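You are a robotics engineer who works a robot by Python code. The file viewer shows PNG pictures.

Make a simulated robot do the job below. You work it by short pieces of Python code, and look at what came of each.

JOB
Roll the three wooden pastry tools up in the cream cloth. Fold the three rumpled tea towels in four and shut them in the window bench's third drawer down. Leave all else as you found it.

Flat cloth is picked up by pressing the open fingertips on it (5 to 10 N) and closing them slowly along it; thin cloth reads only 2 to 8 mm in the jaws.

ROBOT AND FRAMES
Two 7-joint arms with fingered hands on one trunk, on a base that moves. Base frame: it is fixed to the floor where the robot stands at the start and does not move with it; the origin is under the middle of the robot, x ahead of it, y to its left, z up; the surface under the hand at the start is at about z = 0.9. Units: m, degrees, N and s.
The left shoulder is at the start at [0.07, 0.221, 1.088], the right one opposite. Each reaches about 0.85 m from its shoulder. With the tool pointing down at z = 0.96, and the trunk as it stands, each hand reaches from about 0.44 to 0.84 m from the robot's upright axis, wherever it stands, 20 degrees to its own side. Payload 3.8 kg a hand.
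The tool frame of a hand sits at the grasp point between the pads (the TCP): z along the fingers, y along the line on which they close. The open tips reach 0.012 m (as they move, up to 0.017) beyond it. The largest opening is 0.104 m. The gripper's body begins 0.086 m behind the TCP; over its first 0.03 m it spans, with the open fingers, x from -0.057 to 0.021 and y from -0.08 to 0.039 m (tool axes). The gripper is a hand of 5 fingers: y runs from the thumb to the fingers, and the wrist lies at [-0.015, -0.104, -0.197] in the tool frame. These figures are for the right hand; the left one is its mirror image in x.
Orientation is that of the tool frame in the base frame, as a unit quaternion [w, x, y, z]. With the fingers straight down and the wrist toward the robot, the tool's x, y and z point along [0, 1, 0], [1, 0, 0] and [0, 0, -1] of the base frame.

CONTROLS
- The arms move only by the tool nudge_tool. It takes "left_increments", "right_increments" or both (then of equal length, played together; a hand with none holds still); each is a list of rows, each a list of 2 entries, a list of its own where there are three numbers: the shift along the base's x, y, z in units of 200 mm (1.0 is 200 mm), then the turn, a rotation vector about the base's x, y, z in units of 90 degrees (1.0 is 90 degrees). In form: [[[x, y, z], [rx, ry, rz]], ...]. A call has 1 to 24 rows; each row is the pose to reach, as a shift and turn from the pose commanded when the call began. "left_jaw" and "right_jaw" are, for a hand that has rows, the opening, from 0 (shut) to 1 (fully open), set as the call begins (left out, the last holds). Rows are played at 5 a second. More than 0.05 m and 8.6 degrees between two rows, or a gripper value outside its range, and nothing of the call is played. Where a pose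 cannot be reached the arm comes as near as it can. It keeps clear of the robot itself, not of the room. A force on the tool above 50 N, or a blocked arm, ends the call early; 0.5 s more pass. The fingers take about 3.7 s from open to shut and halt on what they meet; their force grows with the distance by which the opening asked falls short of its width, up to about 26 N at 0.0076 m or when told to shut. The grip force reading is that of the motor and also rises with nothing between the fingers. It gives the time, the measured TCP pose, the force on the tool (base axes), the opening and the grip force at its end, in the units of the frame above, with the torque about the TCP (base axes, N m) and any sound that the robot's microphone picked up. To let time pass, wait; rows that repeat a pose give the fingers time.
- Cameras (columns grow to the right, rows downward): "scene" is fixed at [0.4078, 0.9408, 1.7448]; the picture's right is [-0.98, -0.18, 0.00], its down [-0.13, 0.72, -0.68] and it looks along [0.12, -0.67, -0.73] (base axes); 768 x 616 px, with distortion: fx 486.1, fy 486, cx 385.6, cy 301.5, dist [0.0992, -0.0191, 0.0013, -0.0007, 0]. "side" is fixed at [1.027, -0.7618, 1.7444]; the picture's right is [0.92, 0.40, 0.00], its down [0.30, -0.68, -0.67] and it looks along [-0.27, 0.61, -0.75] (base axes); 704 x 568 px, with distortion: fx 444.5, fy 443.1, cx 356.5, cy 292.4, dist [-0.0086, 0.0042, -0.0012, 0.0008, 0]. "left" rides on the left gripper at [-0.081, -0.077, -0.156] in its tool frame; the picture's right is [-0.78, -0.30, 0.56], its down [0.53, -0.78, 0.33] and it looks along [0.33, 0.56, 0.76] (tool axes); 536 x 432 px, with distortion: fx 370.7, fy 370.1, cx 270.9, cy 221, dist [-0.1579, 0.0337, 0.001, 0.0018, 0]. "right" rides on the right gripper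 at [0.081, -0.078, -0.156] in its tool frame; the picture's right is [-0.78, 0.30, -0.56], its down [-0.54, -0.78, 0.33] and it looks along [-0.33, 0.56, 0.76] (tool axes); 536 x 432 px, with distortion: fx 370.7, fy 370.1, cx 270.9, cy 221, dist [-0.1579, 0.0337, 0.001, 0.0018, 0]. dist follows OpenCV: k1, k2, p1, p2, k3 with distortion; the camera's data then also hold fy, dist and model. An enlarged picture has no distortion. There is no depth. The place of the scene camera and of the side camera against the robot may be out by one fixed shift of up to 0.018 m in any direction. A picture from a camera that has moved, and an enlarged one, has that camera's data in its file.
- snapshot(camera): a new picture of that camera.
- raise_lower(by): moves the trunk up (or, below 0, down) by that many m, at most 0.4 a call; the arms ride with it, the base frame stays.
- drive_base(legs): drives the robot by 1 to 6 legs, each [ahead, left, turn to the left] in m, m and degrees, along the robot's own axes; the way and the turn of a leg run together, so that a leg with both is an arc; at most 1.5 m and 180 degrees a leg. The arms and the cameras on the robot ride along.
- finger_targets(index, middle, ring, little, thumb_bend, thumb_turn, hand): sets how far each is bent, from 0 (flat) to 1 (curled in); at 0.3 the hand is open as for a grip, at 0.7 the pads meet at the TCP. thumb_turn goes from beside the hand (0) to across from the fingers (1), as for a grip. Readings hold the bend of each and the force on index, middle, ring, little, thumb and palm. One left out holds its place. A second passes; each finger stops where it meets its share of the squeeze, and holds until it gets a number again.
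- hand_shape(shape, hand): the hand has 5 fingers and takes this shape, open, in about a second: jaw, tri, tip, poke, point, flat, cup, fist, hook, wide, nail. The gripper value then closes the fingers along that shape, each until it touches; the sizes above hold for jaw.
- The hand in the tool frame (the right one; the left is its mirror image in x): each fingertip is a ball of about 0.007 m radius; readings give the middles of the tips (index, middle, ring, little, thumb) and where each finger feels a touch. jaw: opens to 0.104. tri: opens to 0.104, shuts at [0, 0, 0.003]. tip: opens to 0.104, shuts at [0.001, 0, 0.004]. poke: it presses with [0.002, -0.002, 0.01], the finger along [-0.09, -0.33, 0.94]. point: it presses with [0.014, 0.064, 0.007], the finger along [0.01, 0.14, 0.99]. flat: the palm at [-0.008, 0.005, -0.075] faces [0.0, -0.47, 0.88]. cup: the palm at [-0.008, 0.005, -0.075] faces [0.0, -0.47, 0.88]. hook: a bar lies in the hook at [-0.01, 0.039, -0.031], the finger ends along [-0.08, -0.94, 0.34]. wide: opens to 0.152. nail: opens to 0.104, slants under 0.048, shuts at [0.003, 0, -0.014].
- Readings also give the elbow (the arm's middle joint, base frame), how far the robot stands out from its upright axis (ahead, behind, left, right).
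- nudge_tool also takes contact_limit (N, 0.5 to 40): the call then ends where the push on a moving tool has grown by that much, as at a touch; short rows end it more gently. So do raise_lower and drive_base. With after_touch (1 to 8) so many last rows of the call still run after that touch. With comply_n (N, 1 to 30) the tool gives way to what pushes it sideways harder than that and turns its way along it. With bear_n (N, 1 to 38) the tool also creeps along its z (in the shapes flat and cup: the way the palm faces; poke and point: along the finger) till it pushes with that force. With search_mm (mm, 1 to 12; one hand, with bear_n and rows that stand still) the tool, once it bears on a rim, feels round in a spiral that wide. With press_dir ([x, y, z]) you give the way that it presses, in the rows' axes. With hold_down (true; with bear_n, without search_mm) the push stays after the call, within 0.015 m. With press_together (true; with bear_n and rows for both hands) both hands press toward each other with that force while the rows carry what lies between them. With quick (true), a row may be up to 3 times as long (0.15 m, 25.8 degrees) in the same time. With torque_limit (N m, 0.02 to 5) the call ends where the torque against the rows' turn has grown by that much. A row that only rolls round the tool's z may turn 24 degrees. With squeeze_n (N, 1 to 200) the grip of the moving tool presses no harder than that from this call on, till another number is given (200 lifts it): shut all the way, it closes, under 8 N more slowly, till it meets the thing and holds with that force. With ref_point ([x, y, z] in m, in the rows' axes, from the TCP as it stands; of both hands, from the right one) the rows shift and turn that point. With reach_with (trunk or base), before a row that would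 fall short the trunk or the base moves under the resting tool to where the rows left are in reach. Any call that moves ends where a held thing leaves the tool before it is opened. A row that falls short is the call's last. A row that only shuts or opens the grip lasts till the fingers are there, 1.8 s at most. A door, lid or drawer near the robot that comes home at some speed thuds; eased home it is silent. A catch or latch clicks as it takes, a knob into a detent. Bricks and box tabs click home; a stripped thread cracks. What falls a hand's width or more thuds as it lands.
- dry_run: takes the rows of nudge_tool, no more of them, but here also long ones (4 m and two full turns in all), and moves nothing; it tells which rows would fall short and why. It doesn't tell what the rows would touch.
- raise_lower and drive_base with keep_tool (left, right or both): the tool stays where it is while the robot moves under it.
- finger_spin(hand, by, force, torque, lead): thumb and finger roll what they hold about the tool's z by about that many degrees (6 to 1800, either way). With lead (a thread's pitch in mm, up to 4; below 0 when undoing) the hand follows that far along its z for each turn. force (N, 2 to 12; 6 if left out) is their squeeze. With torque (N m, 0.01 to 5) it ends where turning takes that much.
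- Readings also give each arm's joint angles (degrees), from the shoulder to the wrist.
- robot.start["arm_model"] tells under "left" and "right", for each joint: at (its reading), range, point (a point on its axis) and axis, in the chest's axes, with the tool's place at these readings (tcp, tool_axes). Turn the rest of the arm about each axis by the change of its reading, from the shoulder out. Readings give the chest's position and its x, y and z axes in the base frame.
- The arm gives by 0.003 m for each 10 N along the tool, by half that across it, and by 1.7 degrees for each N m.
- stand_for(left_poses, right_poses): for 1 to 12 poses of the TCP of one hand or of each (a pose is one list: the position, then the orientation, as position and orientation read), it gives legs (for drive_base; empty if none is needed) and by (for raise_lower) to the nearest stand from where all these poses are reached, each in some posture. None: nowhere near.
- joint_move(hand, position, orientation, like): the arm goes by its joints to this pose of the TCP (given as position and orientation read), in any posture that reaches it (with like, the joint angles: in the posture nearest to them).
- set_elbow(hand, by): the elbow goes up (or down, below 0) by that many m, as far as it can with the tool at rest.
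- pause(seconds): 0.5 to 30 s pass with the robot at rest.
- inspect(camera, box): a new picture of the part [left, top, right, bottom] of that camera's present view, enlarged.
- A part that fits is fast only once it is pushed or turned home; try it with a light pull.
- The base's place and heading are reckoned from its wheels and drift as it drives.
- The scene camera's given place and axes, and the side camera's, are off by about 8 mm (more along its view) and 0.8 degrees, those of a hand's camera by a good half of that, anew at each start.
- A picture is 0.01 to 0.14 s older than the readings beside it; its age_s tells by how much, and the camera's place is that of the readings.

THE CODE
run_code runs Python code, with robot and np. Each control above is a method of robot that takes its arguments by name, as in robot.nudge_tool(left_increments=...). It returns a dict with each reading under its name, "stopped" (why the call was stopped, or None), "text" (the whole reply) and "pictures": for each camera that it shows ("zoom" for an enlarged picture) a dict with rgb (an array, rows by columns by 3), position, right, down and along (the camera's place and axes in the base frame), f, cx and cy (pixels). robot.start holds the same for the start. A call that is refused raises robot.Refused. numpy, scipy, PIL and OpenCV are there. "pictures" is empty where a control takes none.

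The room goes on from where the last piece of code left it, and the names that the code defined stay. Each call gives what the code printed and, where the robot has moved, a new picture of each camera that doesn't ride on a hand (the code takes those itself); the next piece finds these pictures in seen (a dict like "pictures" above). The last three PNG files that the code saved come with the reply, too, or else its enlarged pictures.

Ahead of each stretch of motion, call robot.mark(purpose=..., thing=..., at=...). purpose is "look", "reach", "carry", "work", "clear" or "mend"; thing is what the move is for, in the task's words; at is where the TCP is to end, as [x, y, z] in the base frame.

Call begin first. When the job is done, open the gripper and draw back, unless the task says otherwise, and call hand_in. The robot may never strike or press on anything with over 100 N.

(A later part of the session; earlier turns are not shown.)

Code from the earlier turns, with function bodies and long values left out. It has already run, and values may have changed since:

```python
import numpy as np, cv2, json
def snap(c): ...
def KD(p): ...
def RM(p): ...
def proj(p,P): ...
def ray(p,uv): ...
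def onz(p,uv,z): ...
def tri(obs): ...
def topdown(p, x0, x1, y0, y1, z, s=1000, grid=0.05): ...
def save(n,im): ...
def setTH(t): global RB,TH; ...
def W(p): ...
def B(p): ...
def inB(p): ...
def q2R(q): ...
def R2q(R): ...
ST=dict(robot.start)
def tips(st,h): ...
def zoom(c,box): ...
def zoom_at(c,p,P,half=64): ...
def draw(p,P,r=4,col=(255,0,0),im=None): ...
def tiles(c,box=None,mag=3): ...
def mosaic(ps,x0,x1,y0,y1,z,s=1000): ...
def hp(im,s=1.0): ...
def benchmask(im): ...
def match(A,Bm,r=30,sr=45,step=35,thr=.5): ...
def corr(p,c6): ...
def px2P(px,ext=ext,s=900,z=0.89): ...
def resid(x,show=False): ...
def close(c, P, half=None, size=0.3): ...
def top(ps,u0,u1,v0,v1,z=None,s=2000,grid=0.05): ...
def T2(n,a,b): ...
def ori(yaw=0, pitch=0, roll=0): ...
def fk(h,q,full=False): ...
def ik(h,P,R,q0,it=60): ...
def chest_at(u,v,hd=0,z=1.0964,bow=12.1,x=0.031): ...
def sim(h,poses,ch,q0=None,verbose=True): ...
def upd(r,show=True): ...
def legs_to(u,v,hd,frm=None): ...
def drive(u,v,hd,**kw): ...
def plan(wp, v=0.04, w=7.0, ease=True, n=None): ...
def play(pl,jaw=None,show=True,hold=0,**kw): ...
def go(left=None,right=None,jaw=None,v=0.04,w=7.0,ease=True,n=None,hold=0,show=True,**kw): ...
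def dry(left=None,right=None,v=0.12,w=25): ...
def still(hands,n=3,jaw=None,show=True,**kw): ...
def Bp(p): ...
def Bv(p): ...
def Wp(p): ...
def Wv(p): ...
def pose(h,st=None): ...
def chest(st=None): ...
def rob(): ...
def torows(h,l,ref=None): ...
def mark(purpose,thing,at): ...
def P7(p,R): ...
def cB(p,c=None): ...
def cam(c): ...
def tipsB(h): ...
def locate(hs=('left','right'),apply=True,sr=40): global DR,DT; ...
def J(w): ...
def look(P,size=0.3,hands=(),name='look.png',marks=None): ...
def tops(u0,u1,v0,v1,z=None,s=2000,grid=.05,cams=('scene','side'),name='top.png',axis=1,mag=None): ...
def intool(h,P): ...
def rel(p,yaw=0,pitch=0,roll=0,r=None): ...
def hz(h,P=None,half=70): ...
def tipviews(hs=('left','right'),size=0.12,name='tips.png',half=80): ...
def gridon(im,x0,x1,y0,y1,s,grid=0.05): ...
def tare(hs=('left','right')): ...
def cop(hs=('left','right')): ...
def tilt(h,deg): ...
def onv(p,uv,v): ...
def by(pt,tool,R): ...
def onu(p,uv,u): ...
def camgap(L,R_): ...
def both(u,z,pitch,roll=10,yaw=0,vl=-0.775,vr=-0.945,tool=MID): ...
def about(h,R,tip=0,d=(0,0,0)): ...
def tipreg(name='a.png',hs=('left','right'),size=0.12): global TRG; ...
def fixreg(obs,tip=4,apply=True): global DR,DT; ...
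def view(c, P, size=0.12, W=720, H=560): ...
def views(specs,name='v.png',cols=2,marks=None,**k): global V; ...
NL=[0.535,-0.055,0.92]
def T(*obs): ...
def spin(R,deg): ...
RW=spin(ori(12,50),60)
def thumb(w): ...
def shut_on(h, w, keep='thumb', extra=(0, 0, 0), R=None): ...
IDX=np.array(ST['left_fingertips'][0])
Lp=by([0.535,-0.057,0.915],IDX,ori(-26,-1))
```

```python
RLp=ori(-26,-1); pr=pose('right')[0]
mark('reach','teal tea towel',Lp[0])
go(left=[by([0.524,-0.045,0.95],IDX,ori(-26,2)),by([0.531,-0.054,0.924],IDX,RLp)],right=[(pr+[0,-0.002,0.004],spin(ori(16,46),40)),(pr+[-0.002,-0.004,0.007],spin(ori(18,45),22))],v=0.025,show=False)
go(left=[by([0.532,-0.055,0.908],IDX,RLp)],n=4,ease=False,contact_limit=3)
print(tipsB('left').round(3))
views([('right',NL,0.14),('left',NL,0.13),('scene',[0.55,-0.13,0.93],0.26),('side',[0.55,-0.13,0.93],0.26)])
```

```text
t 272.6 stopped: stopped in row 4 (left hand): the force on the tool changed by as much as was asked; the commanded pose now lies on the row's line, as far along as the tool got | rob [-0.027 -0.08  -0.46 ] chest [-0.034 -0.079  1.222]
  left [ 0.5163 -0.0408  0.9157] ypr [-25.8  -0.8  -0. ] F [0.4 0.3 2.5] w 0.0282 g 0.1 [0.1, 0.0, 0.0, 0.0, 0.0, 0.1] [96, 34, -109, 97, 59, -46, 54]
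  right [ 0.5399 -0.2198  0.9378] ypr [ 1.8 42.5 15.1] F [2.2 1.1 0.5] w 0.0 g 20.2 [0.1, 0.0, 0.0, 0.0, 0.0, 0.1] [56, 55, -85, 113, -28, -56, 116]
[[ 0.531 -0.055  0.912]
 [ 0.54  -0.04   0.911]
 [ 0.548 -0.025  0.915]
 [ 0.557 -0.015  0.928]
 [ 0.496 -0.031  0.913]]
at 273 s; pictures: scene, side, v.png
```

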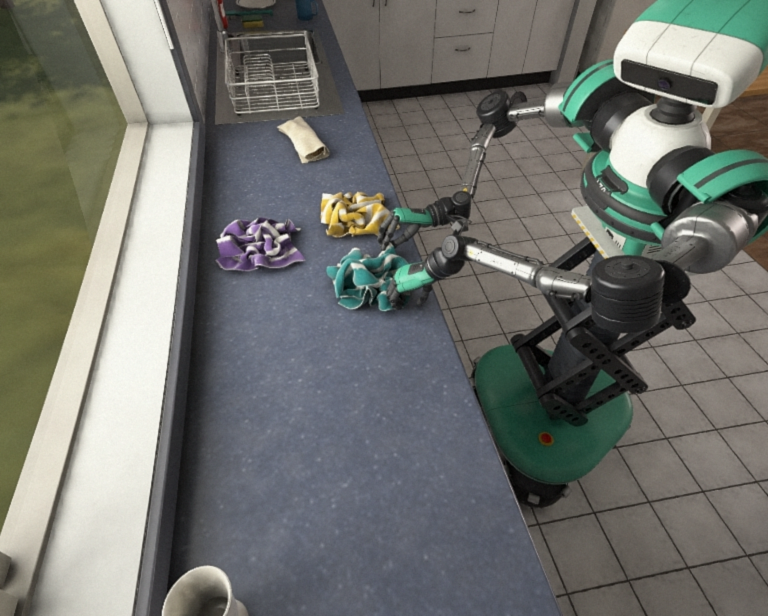

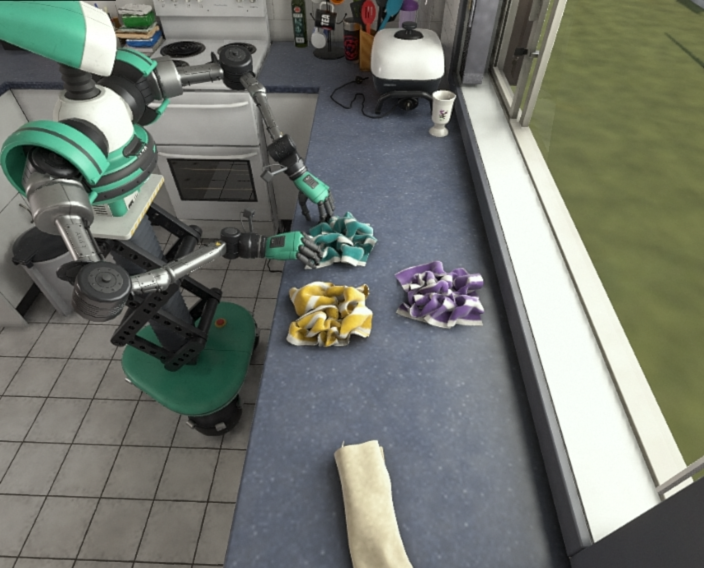

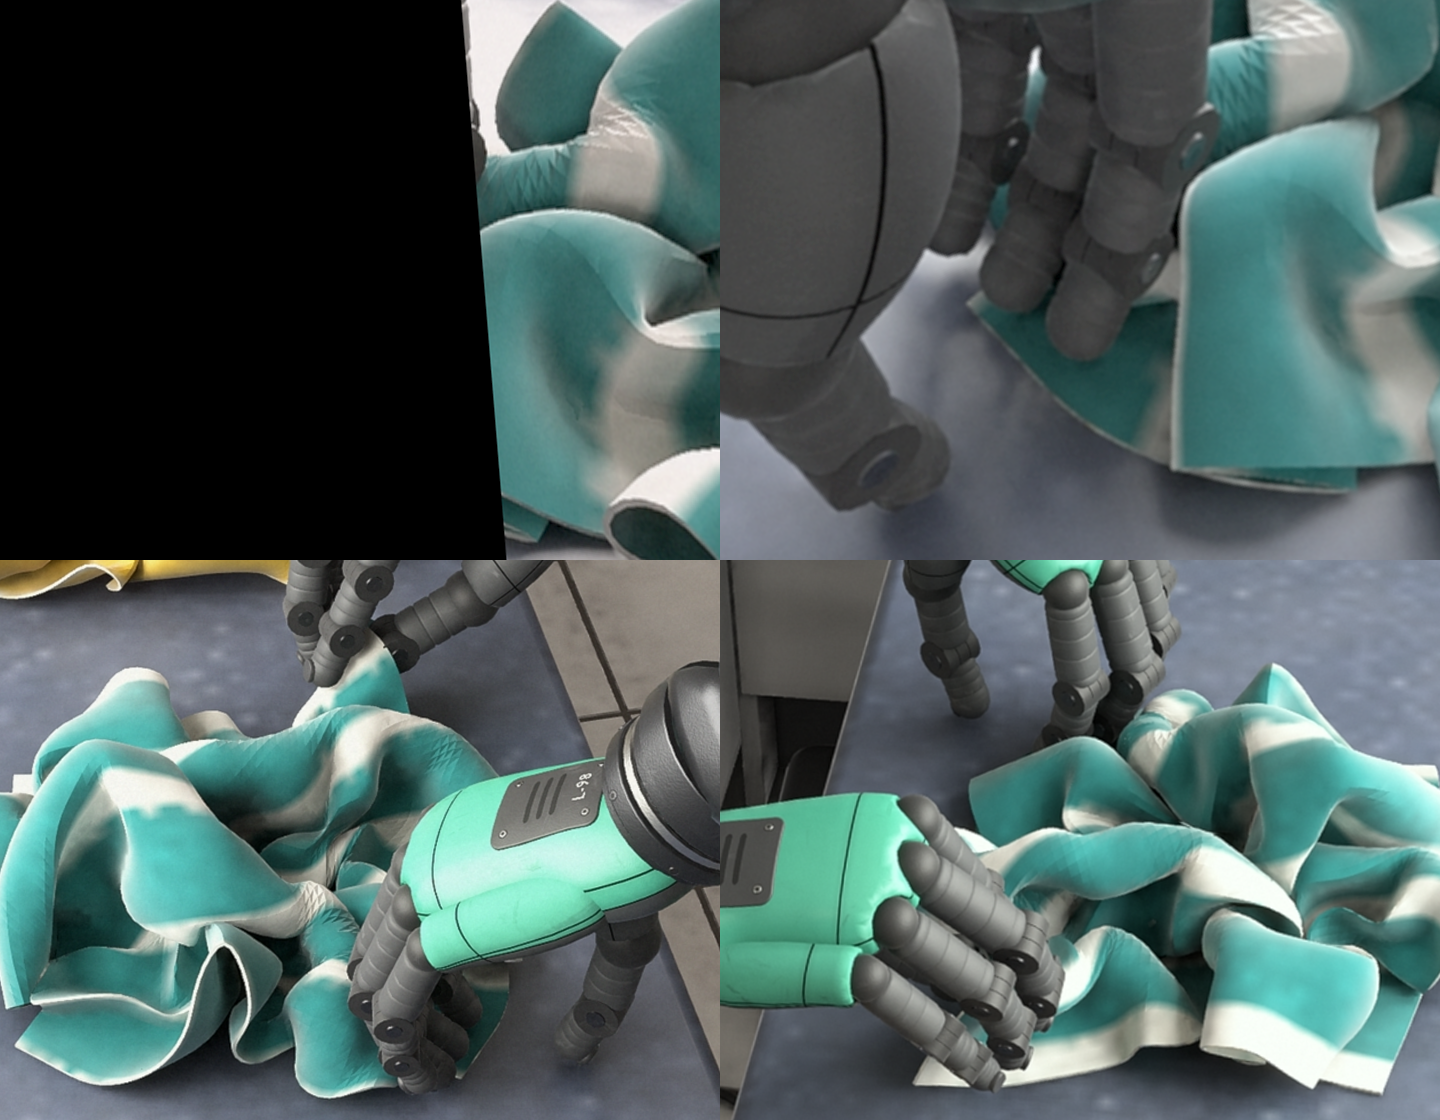

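```python
mark('work','teal tea towel',[0.44,0.0,0.915])
go(left=[by([0.459,-0.012,0.912],IDX,ori(-12,-1))],v=0.016,bear_n=4,press_dir=[0,0,-1])
print(tipsB('left').round(3))
P=[0.45,-0.005,0.91]
views([('left',P,0.12),('scene',P,0.14),('scene',[0.55,-0.1,0.93],0.36),('side',P,0.16)])
```

```text
t 274.7 stopped: None | rob [-0.027 -0.08  -0.46 ] chest [-0.033 -0.079  1.222]
  left [ 0.4396 -0.0025  0.9153] ypr [-12.4  -1.1  -0. ] F [ 1.9 -1.3  4.3] w 0.0289 g 0.2 [0.0, 0.1, 0.0, 0.0, 0.0, 0.0] [94, 45, -108, 118, 44, -61, 77]
  right [ 0.54   -0.2201  0.9377] ypr [ 1.8 42.5 15.1] F [2.2 1.2 0.5] w 0.0 g 20.1 [0.0, 0.0, 0.0, 0.0, 0.0, 0.0] [56, 55, -85, 113, -28, -56, 116]
[[ 0.459 -0.013  0.912]
 [ 0.463  0.004  0.91 ]
 [ 0.467  0.021  0.915]
 [ 0.473  0.032  0.927]
 [ 0.418  0.002  0.913]]
at 275 s; pictures: scene, side, v.png
```

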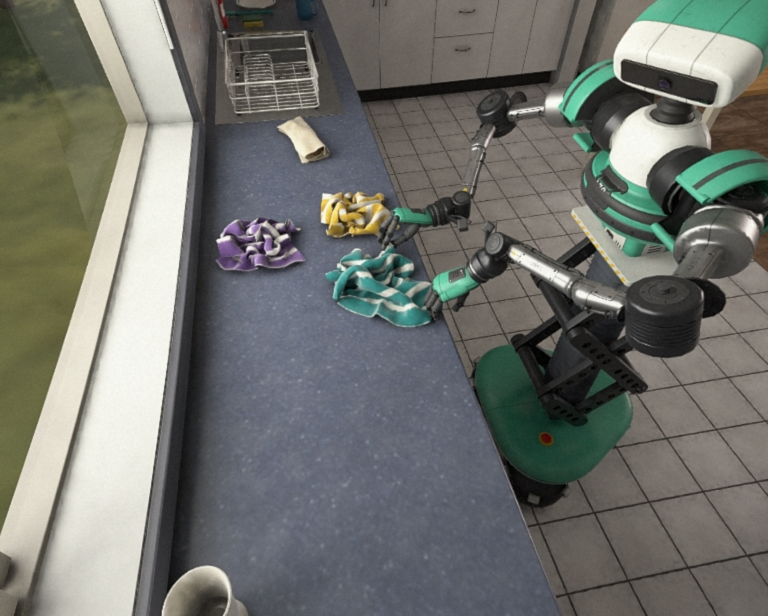

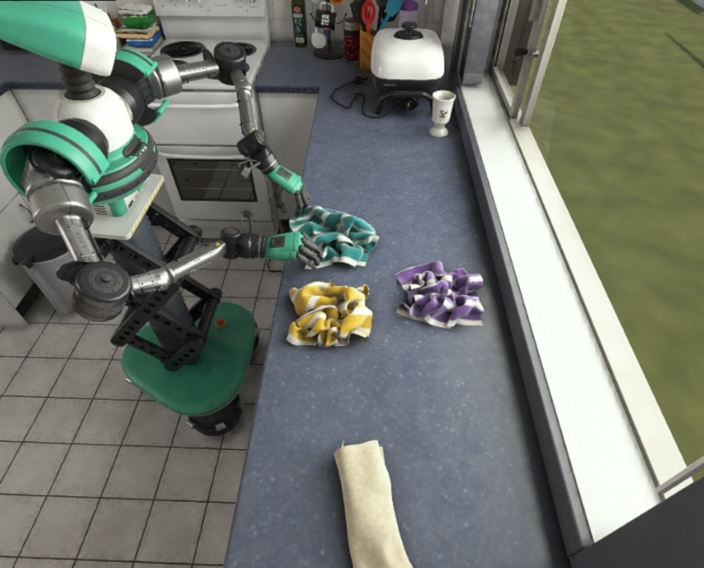

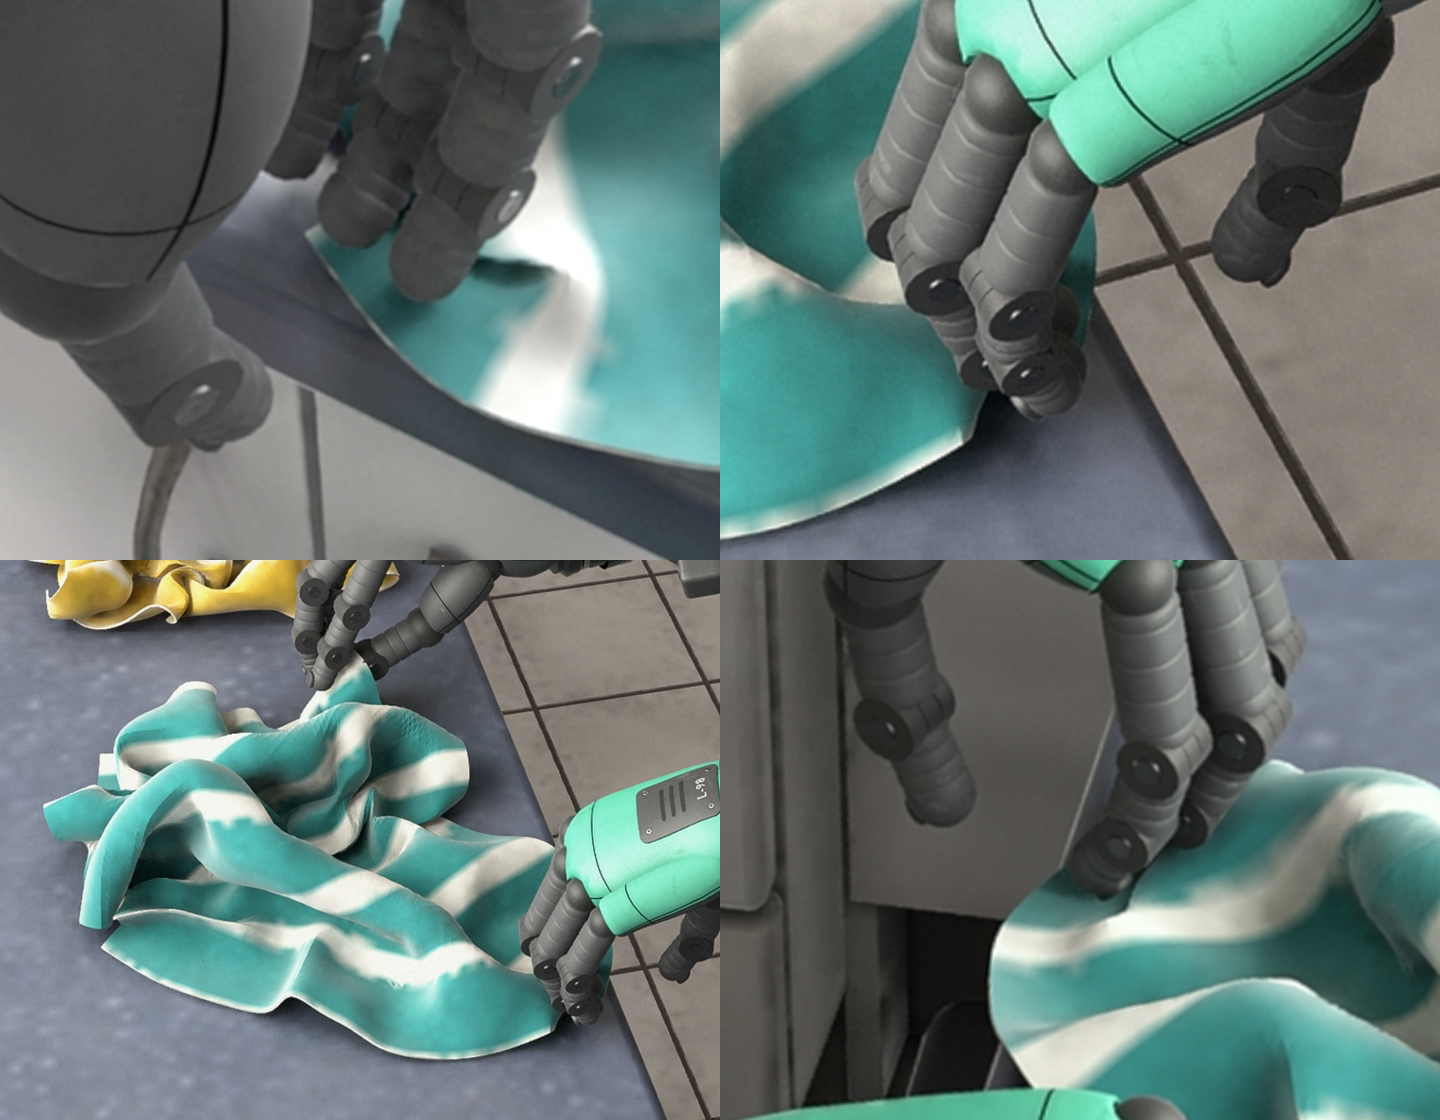

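```python
RLp=ori(-12,-1)
go(left=[by([0.462,-0.014,0.922],IDX,RLp),by([0.476,-0.018,0.921],IDX,RLp),by([0.478,-0.019,0.9115],IDX,RLp)],v=0.012,ease=False,show=False)
go(left=[by([0.477,-0.019,0.911],IDX,RLp),by([0.454,-0.012,0.911],IDX,ori(-8,0))],n=5,ease=False,bear_n=4,press_dir=[0,0,-1])
print(tipsB('left').round(3))
P=[0.445,-0.005,0.91]
views([('left',P,0.12),('scene',P,0.14),('scene',[0.55,-0.1,0.93],0.36),('side',P,0.16)])
```

```text
t 277.5 stopped: None | rob [-0.027 -0.08  -0.46 ] chest [-0.034 -0.08   1.222]
  left [ 0.4346 -0.0039  0.9153] ypr [-7.9 -0.  -0.3] F [ 1.5 -0.8  3.5] w 0.0296 g 0.1 [0.0, 0.0, 0.1, 0.0, 0.0, 0.1] [92, 45, -107, 120, 41, -65, 83]
  right [ 0.5401 -0.2201  0.9379] ypr [ 1.8 42.5 15.1] F [2.3 1.  0.5] w 0.0 g 20.4 [0.0, 0.1, 0.0, 0.0, 0.0, 0.0] [56, 55, -85, 113, -28, -56, 116]
[[ 0.455 -0.013  0.912]
 [ 0.457  0.004  0.911]
 [ 0.46   0.021  0.915]
 [ 0.465  0.034  0.927]
 [ 0.413 -0.001  0.912]]
at 278 s; pictures: scene, side, v.png
```

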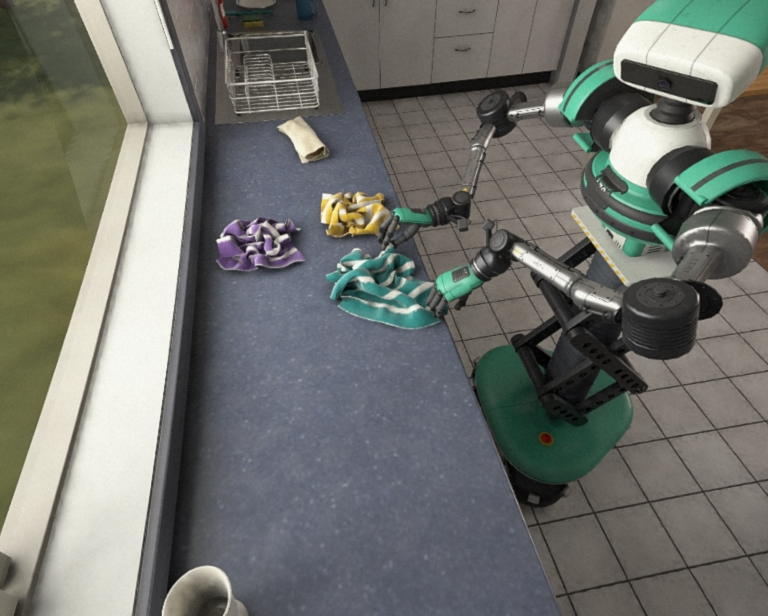

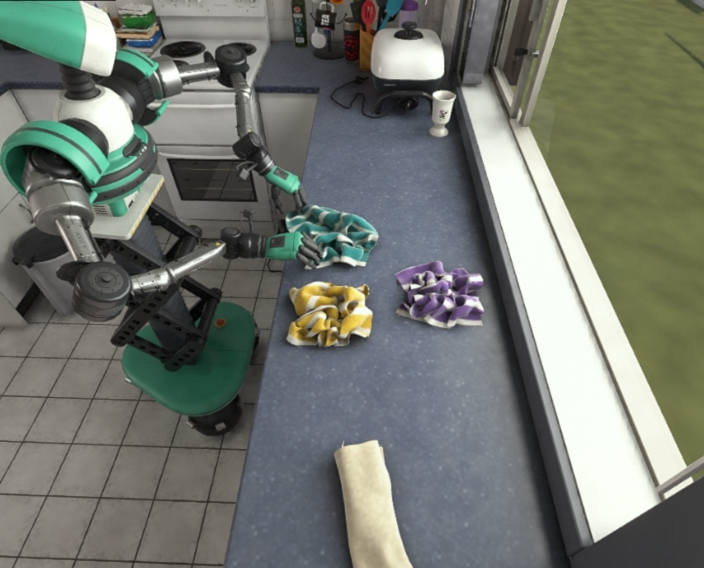

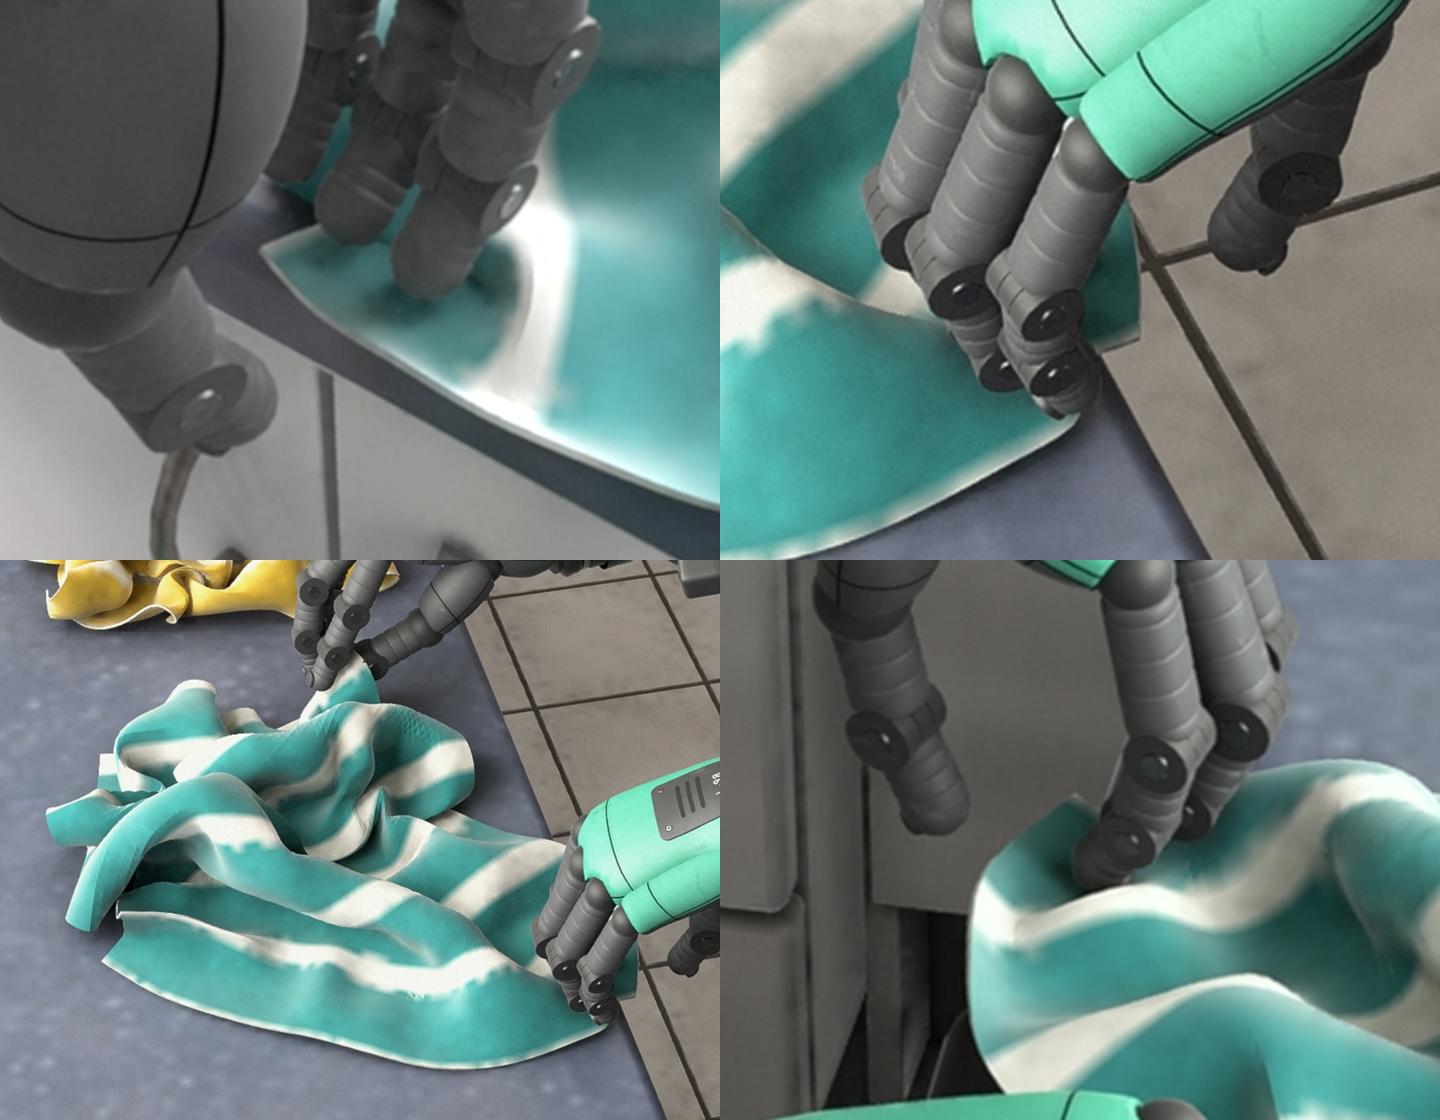

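```python
RE=ori(-12,50)
go(left=[by([0.456,-0.014,0.916],IDX,ori(-8,5)),by([0.457,-0.017,0.917],IDX,RE)],show=False)
go(left=[shut_on('left',0.029,'fingers',extra=(-0.002,0,0))],n=5,hold=1,ease=False,jaw={'left':0},squeeze_n=20)
print(tipsB('left').round(3))
views([('left',P,0.12),('scene',P,0.14),('scene',[0.55,-0.1,0.93],0.36),('side',P,0.16)])
```

```text
t 281.7 stopped: None | rob [-0.027 -0.08  -0.46 ] chest [-0.034 -0.079  1.222]
  left [ 0.4458 -0.0098  0.913 ] ypr [-12.2  49.5   0.1] F [-5.8  0.2 -0.1] w 0.0 g 4.7 [0.1, 0.1, 0.0, 0.0, 6.4, 0.1] [74, 46, -120, 121, -42, -77, 117]
  right [ 0.5397 -0.2198  0.9382] ypr [ 1.8 42.6 15.1] F [2.  1.2 0.6] w 0.0 g 19.9 [0.0, 0.1, 0.0, 0.1, 0.1, 0.1] [56, 55, -85, 113, -28, -56, 116]
[[ 0.447 -0.016  0.911]
 [ 0.452  0.001  0.911]
 [ 0.453  0.017  0.913]
 [ 0.446  0.033  0.921]
 [ 0.44  -0.008  0.899]]
at 282 s; pictures: scene, side, v.png
```

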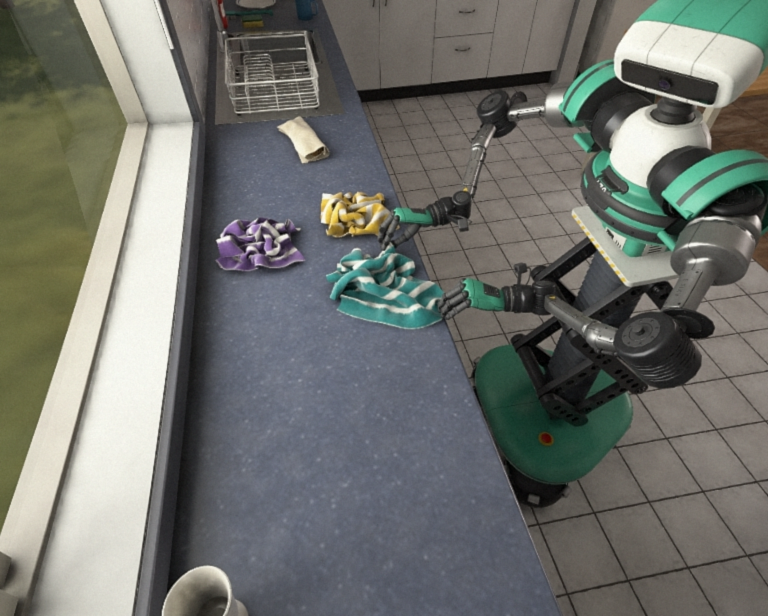

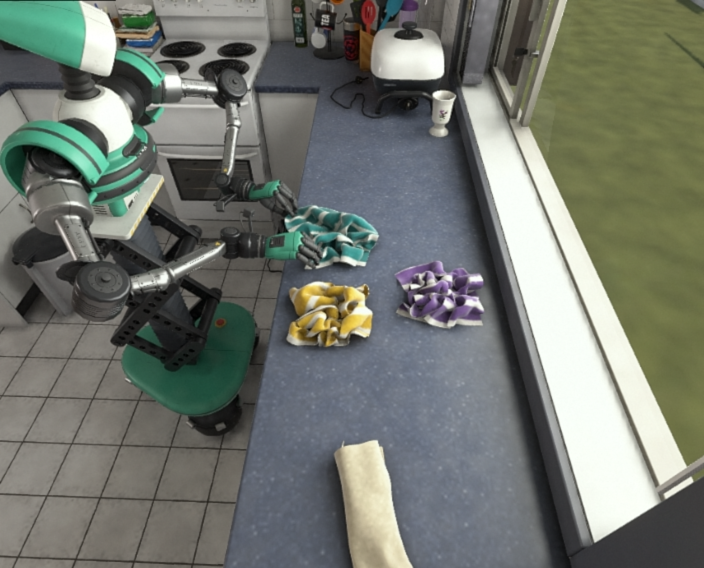

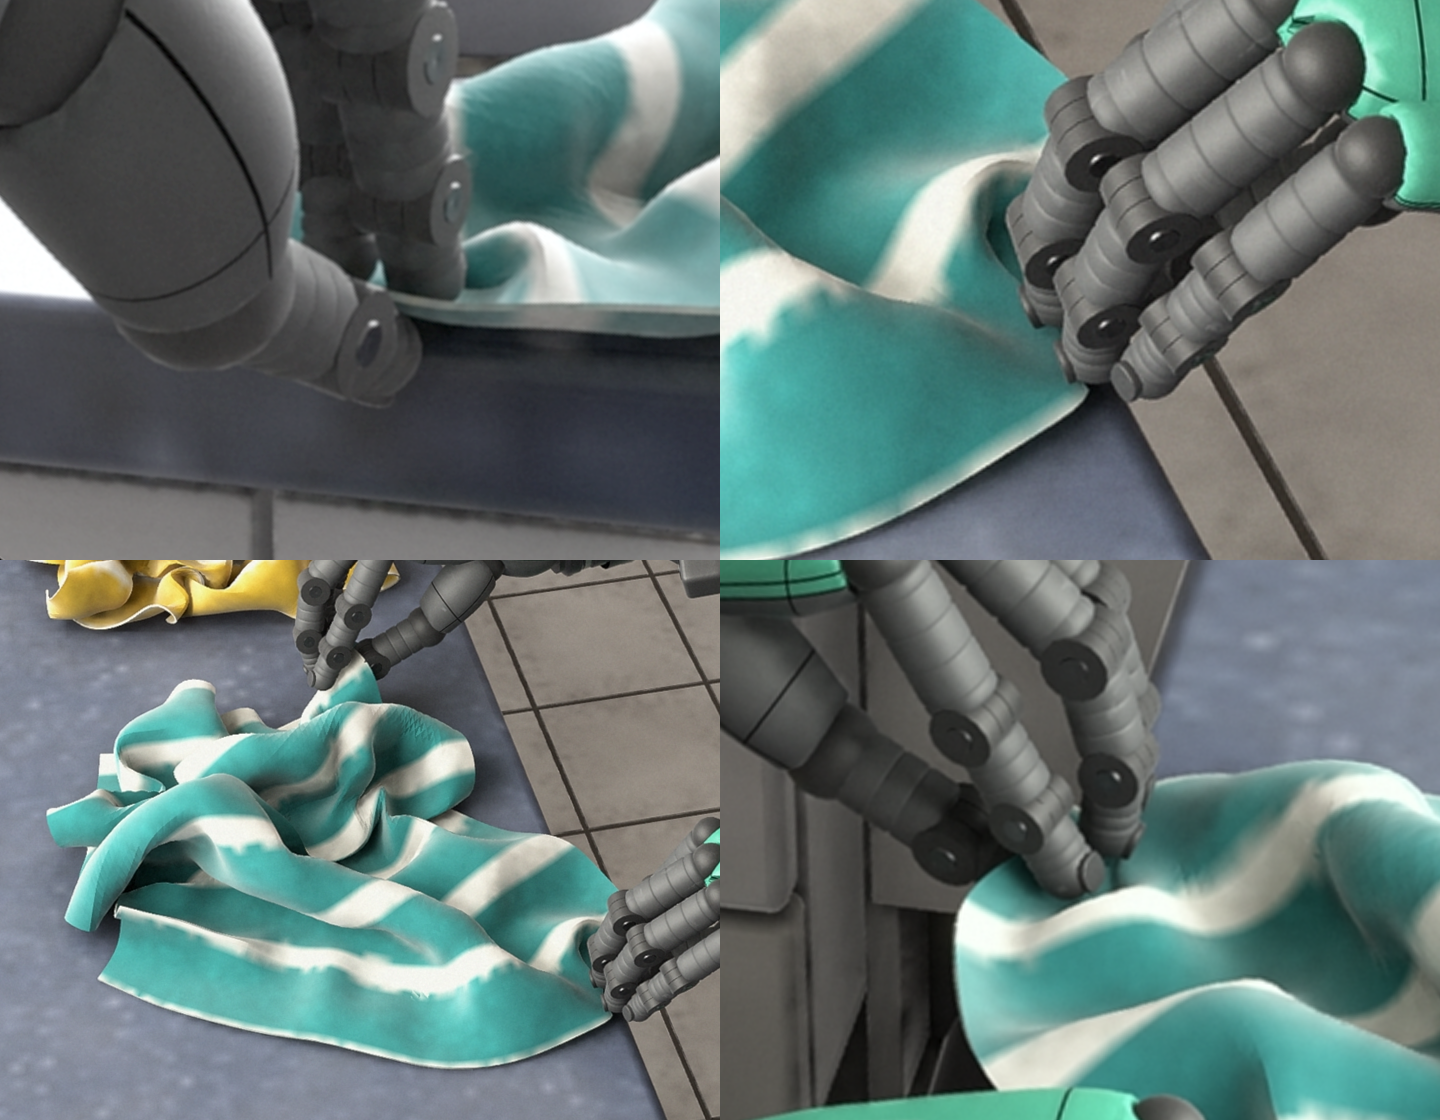

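```python
p0=pose('left')[0]
go(left=[(p0+[-0.004,0,0.003],None)],n=2,hold=1,ease=False)
mark('work','teal tea towel',[0.52,0.17,1.25])
pr=pose('right')[0]
go(left=[([0.45,0.01,0.96],ori(-12,45)),([0.52,0.17,1.25],ori(-8,35))],right=[(pr+[-0.005,0.005,0.04],spin(ori(16,42),12)),([0.52,-0.13,1.25],ori(8,35))])
views([('scene',[0.53,0.02,1.08],0.62),('side',[0.53,0.02,1.08],0.62),('left',pose('left')[0],0.14),('right',pose('right')[0],0.16)])
```

```text
t 282.9 stopped: None | rob [-0.027 -0.08  -0.46 ] chest [-0.033 -0.079  1.222]
  left [ 0.4436 -0.01    0.9169] ypr [-12.2  49.7   0.1] F [-1.  -0.8  1. ] w 0.0 g 8.5 [0.0, 0.0, 0.0, 0.0, 1.3, 0.0] [74, 46, -120, 122, -42, -78, 117]
  right [ 0.5401 -0.2201  0.9379] ypr [ 1.8 42.5 15.1] F [2.  1.2 0.5] w 0.0 g 19.8 [0.0, 0.0, 0.0, 0.1, 0.0, 0.0] [56, 55, -85, 113, -28, -56, 116]
t 285.9 stopped: None | rob [-0.027 -0.08  -0.46 ] chest [-0.033 -0.079  1.222]
  left [0.5207 0.1702 1.2497] ypr [-7.8 35.  -0.2] F [ 0.5  2.  -1.7] w 0.0 g 9.2 [0.0, 0.0, 0.0, 0.1, 0.0, 0.1] [124, 78, -98, 122, 56, -50, 52]
  right [ 0.5194 -0.1298  1.2493] ypr [ 8.  35.2  0. ] F [1.5 0.9 0. ] w 0.0 g 20.5 [0.0, 0.1, 0.0, 0.0, 0.0, 0.0] [99, 42, -72, 119, 37, -79, 68]
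at 287 s; pictures: scene, side, v.png
```

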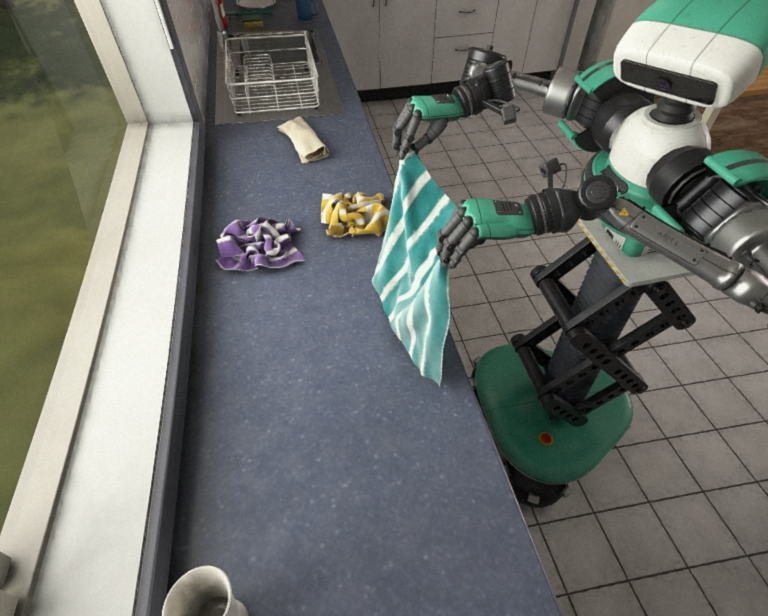

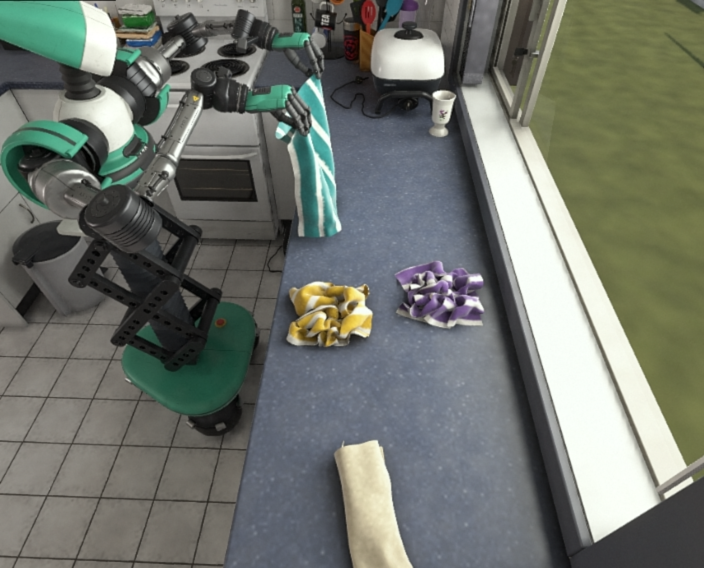

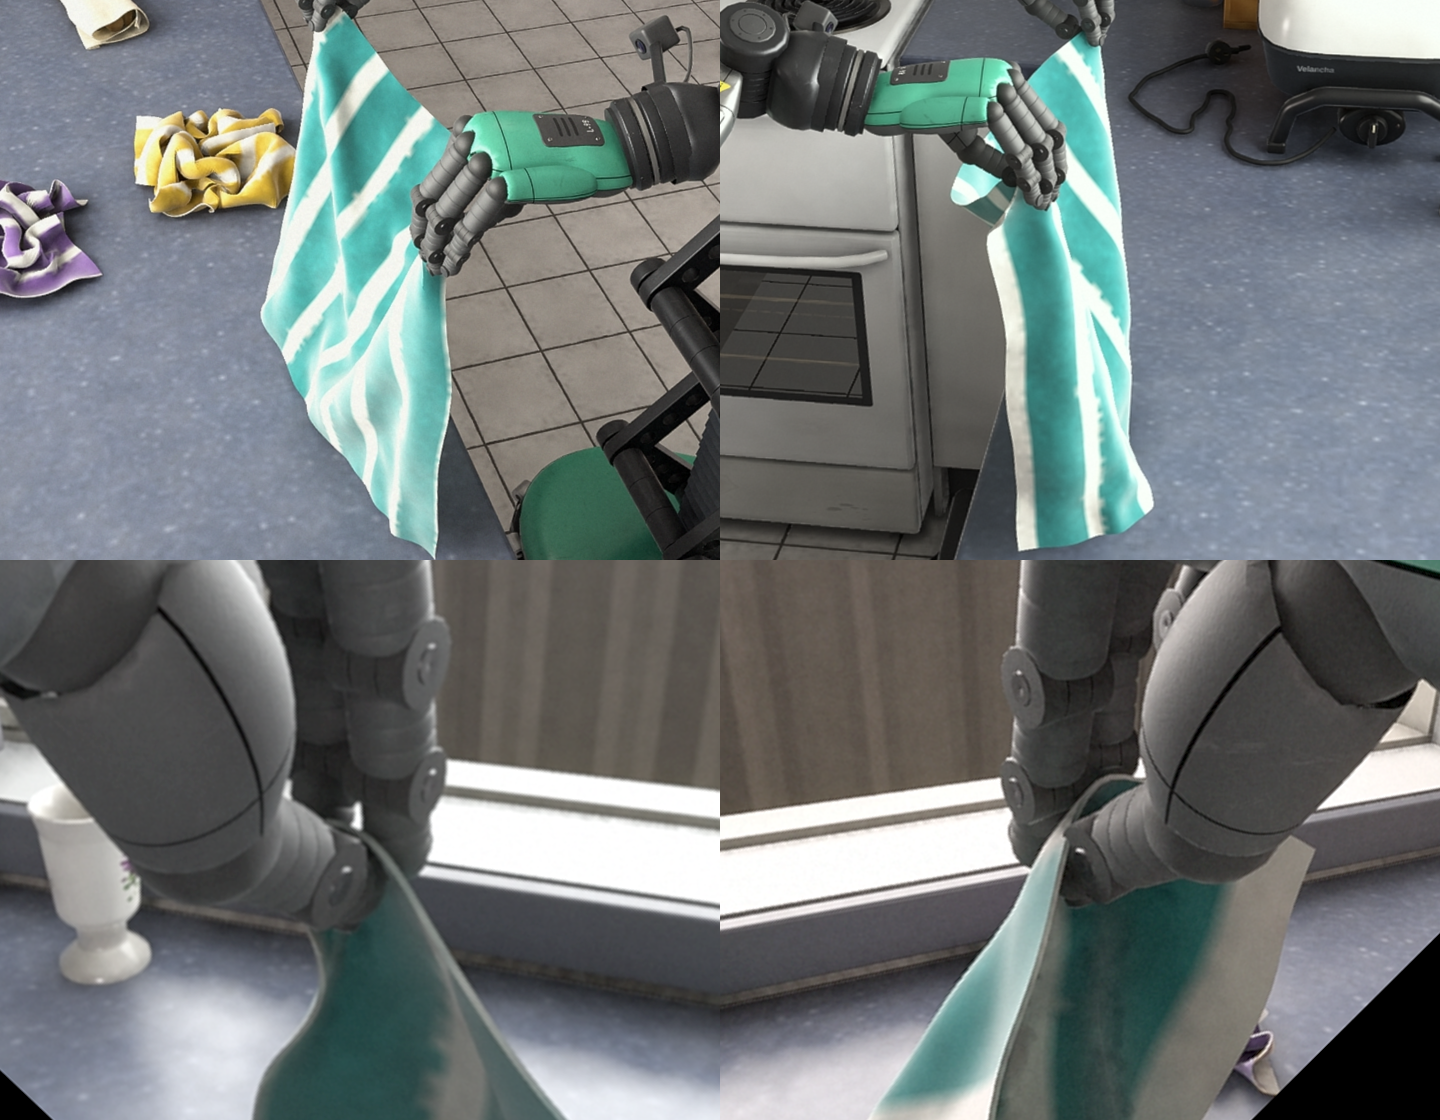

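```python
views([('scene',[0.52,0.02,1.06],0.75),('side',[0.52,0.02,1.06],0.7)],name='v.png')
save('hands.png',np.hstack([cv2.resize(cam(h)['rgb'],None,fx=1.35,fy=1.35,interpolation=cv2.INTER_CUBIC) for h in('left','right')]))
```

```text
at 289 s; pictures: v.png, hands.png
```

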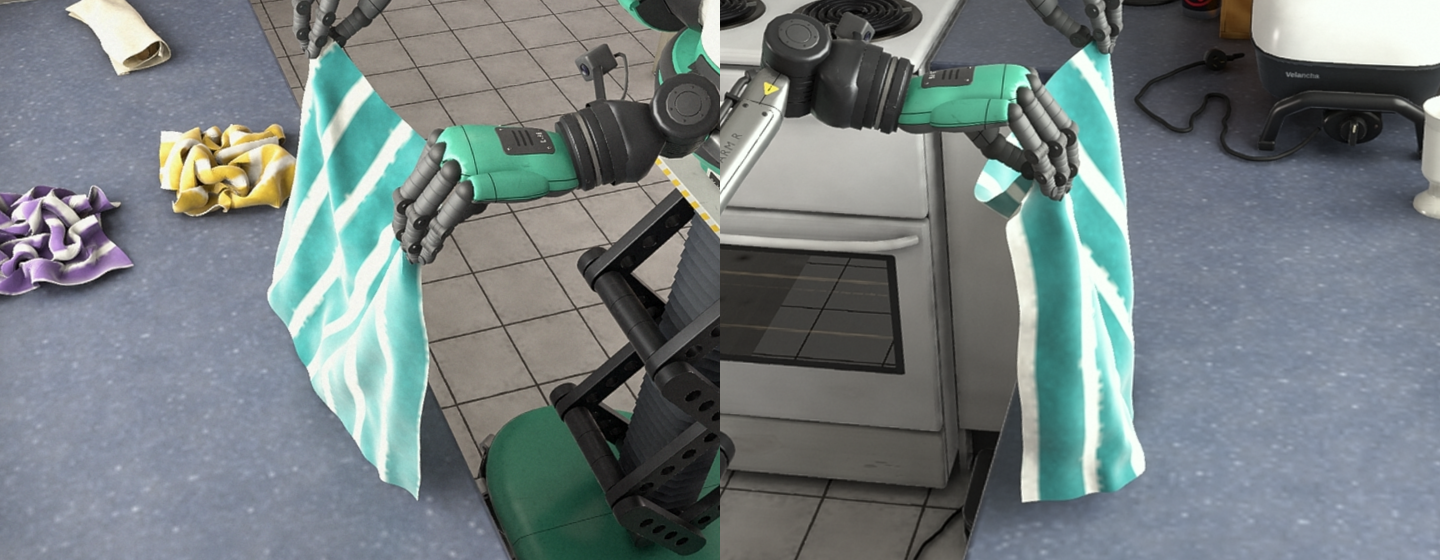

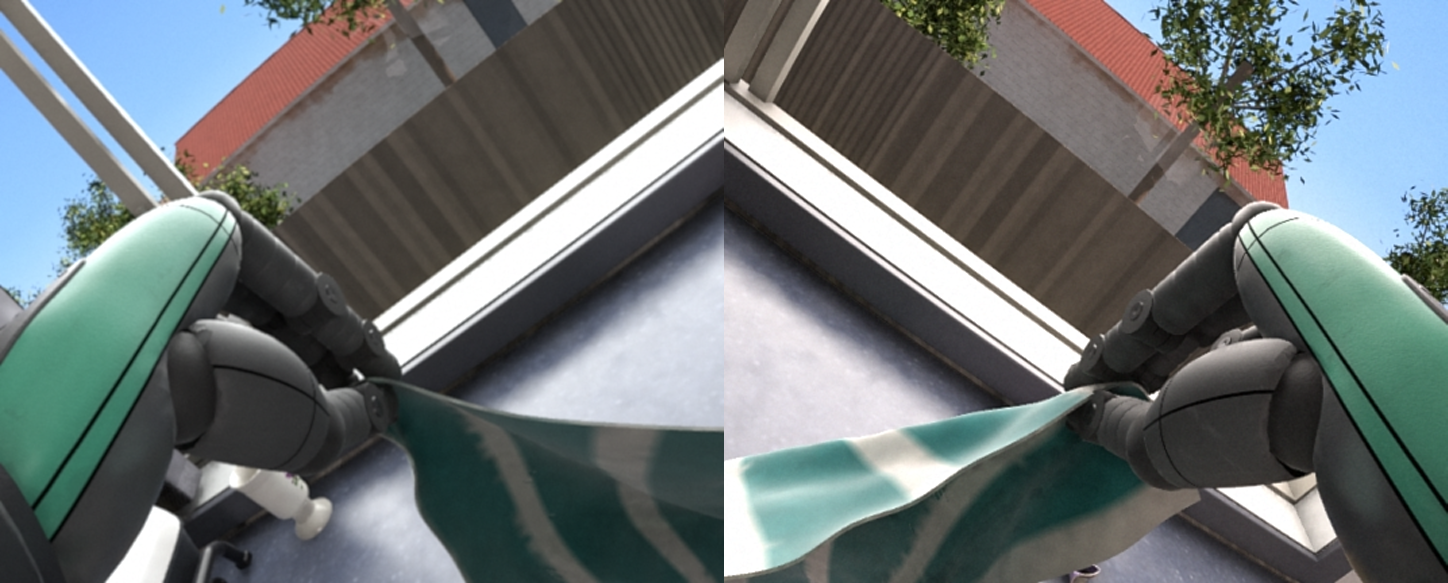

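```python
go(left=[([0.52,0.205,1.25],ori(-6,35))],right=[([0.52,-0.16,1.25],ori(6,35))],jaw={'left':0},squeeze_n=20,v=0.02)
views([('scene',[0.52,0.02,1.06],0.75),('side',[0.52,0.02,1.06],0.7)],name='v.png')
save('hands.png',np.hstack([cv2.resize(cam(h)['rgb'],None,fx=1.35,fy=1.35,interpolation=cv2.INTER_CUBIC) for h in('left','right')]))
```

```text
t 289.9 stopped: None | rob [-0.027 -0.08  -0.46 ] chest [-0.033 -0.079  1.222]
  left [0.5196 0.2056 1.2495] ypr [-6.2 35.   0.3] F [ 0.5 -0.9 -0.2] w 0.0 g 9.3 [0.1, 0.0, 0.0, 0.0, 0.1, 0.0] [124, 82, -97, 121, 58, -49, 47]
  right [ 0.5211 -0.1603  1.2504] ypr [ 6.2 35.   0.1] F [1.6 1.1 0.4] w 0.0 g 20.4 [0.0, 0.0, 0.0, 0.0, 0.0, 0.0] [98, 46, -70, 120, 38, -78, 67]
at 291 s; pictures: scene, side, v.png, hands.png
```

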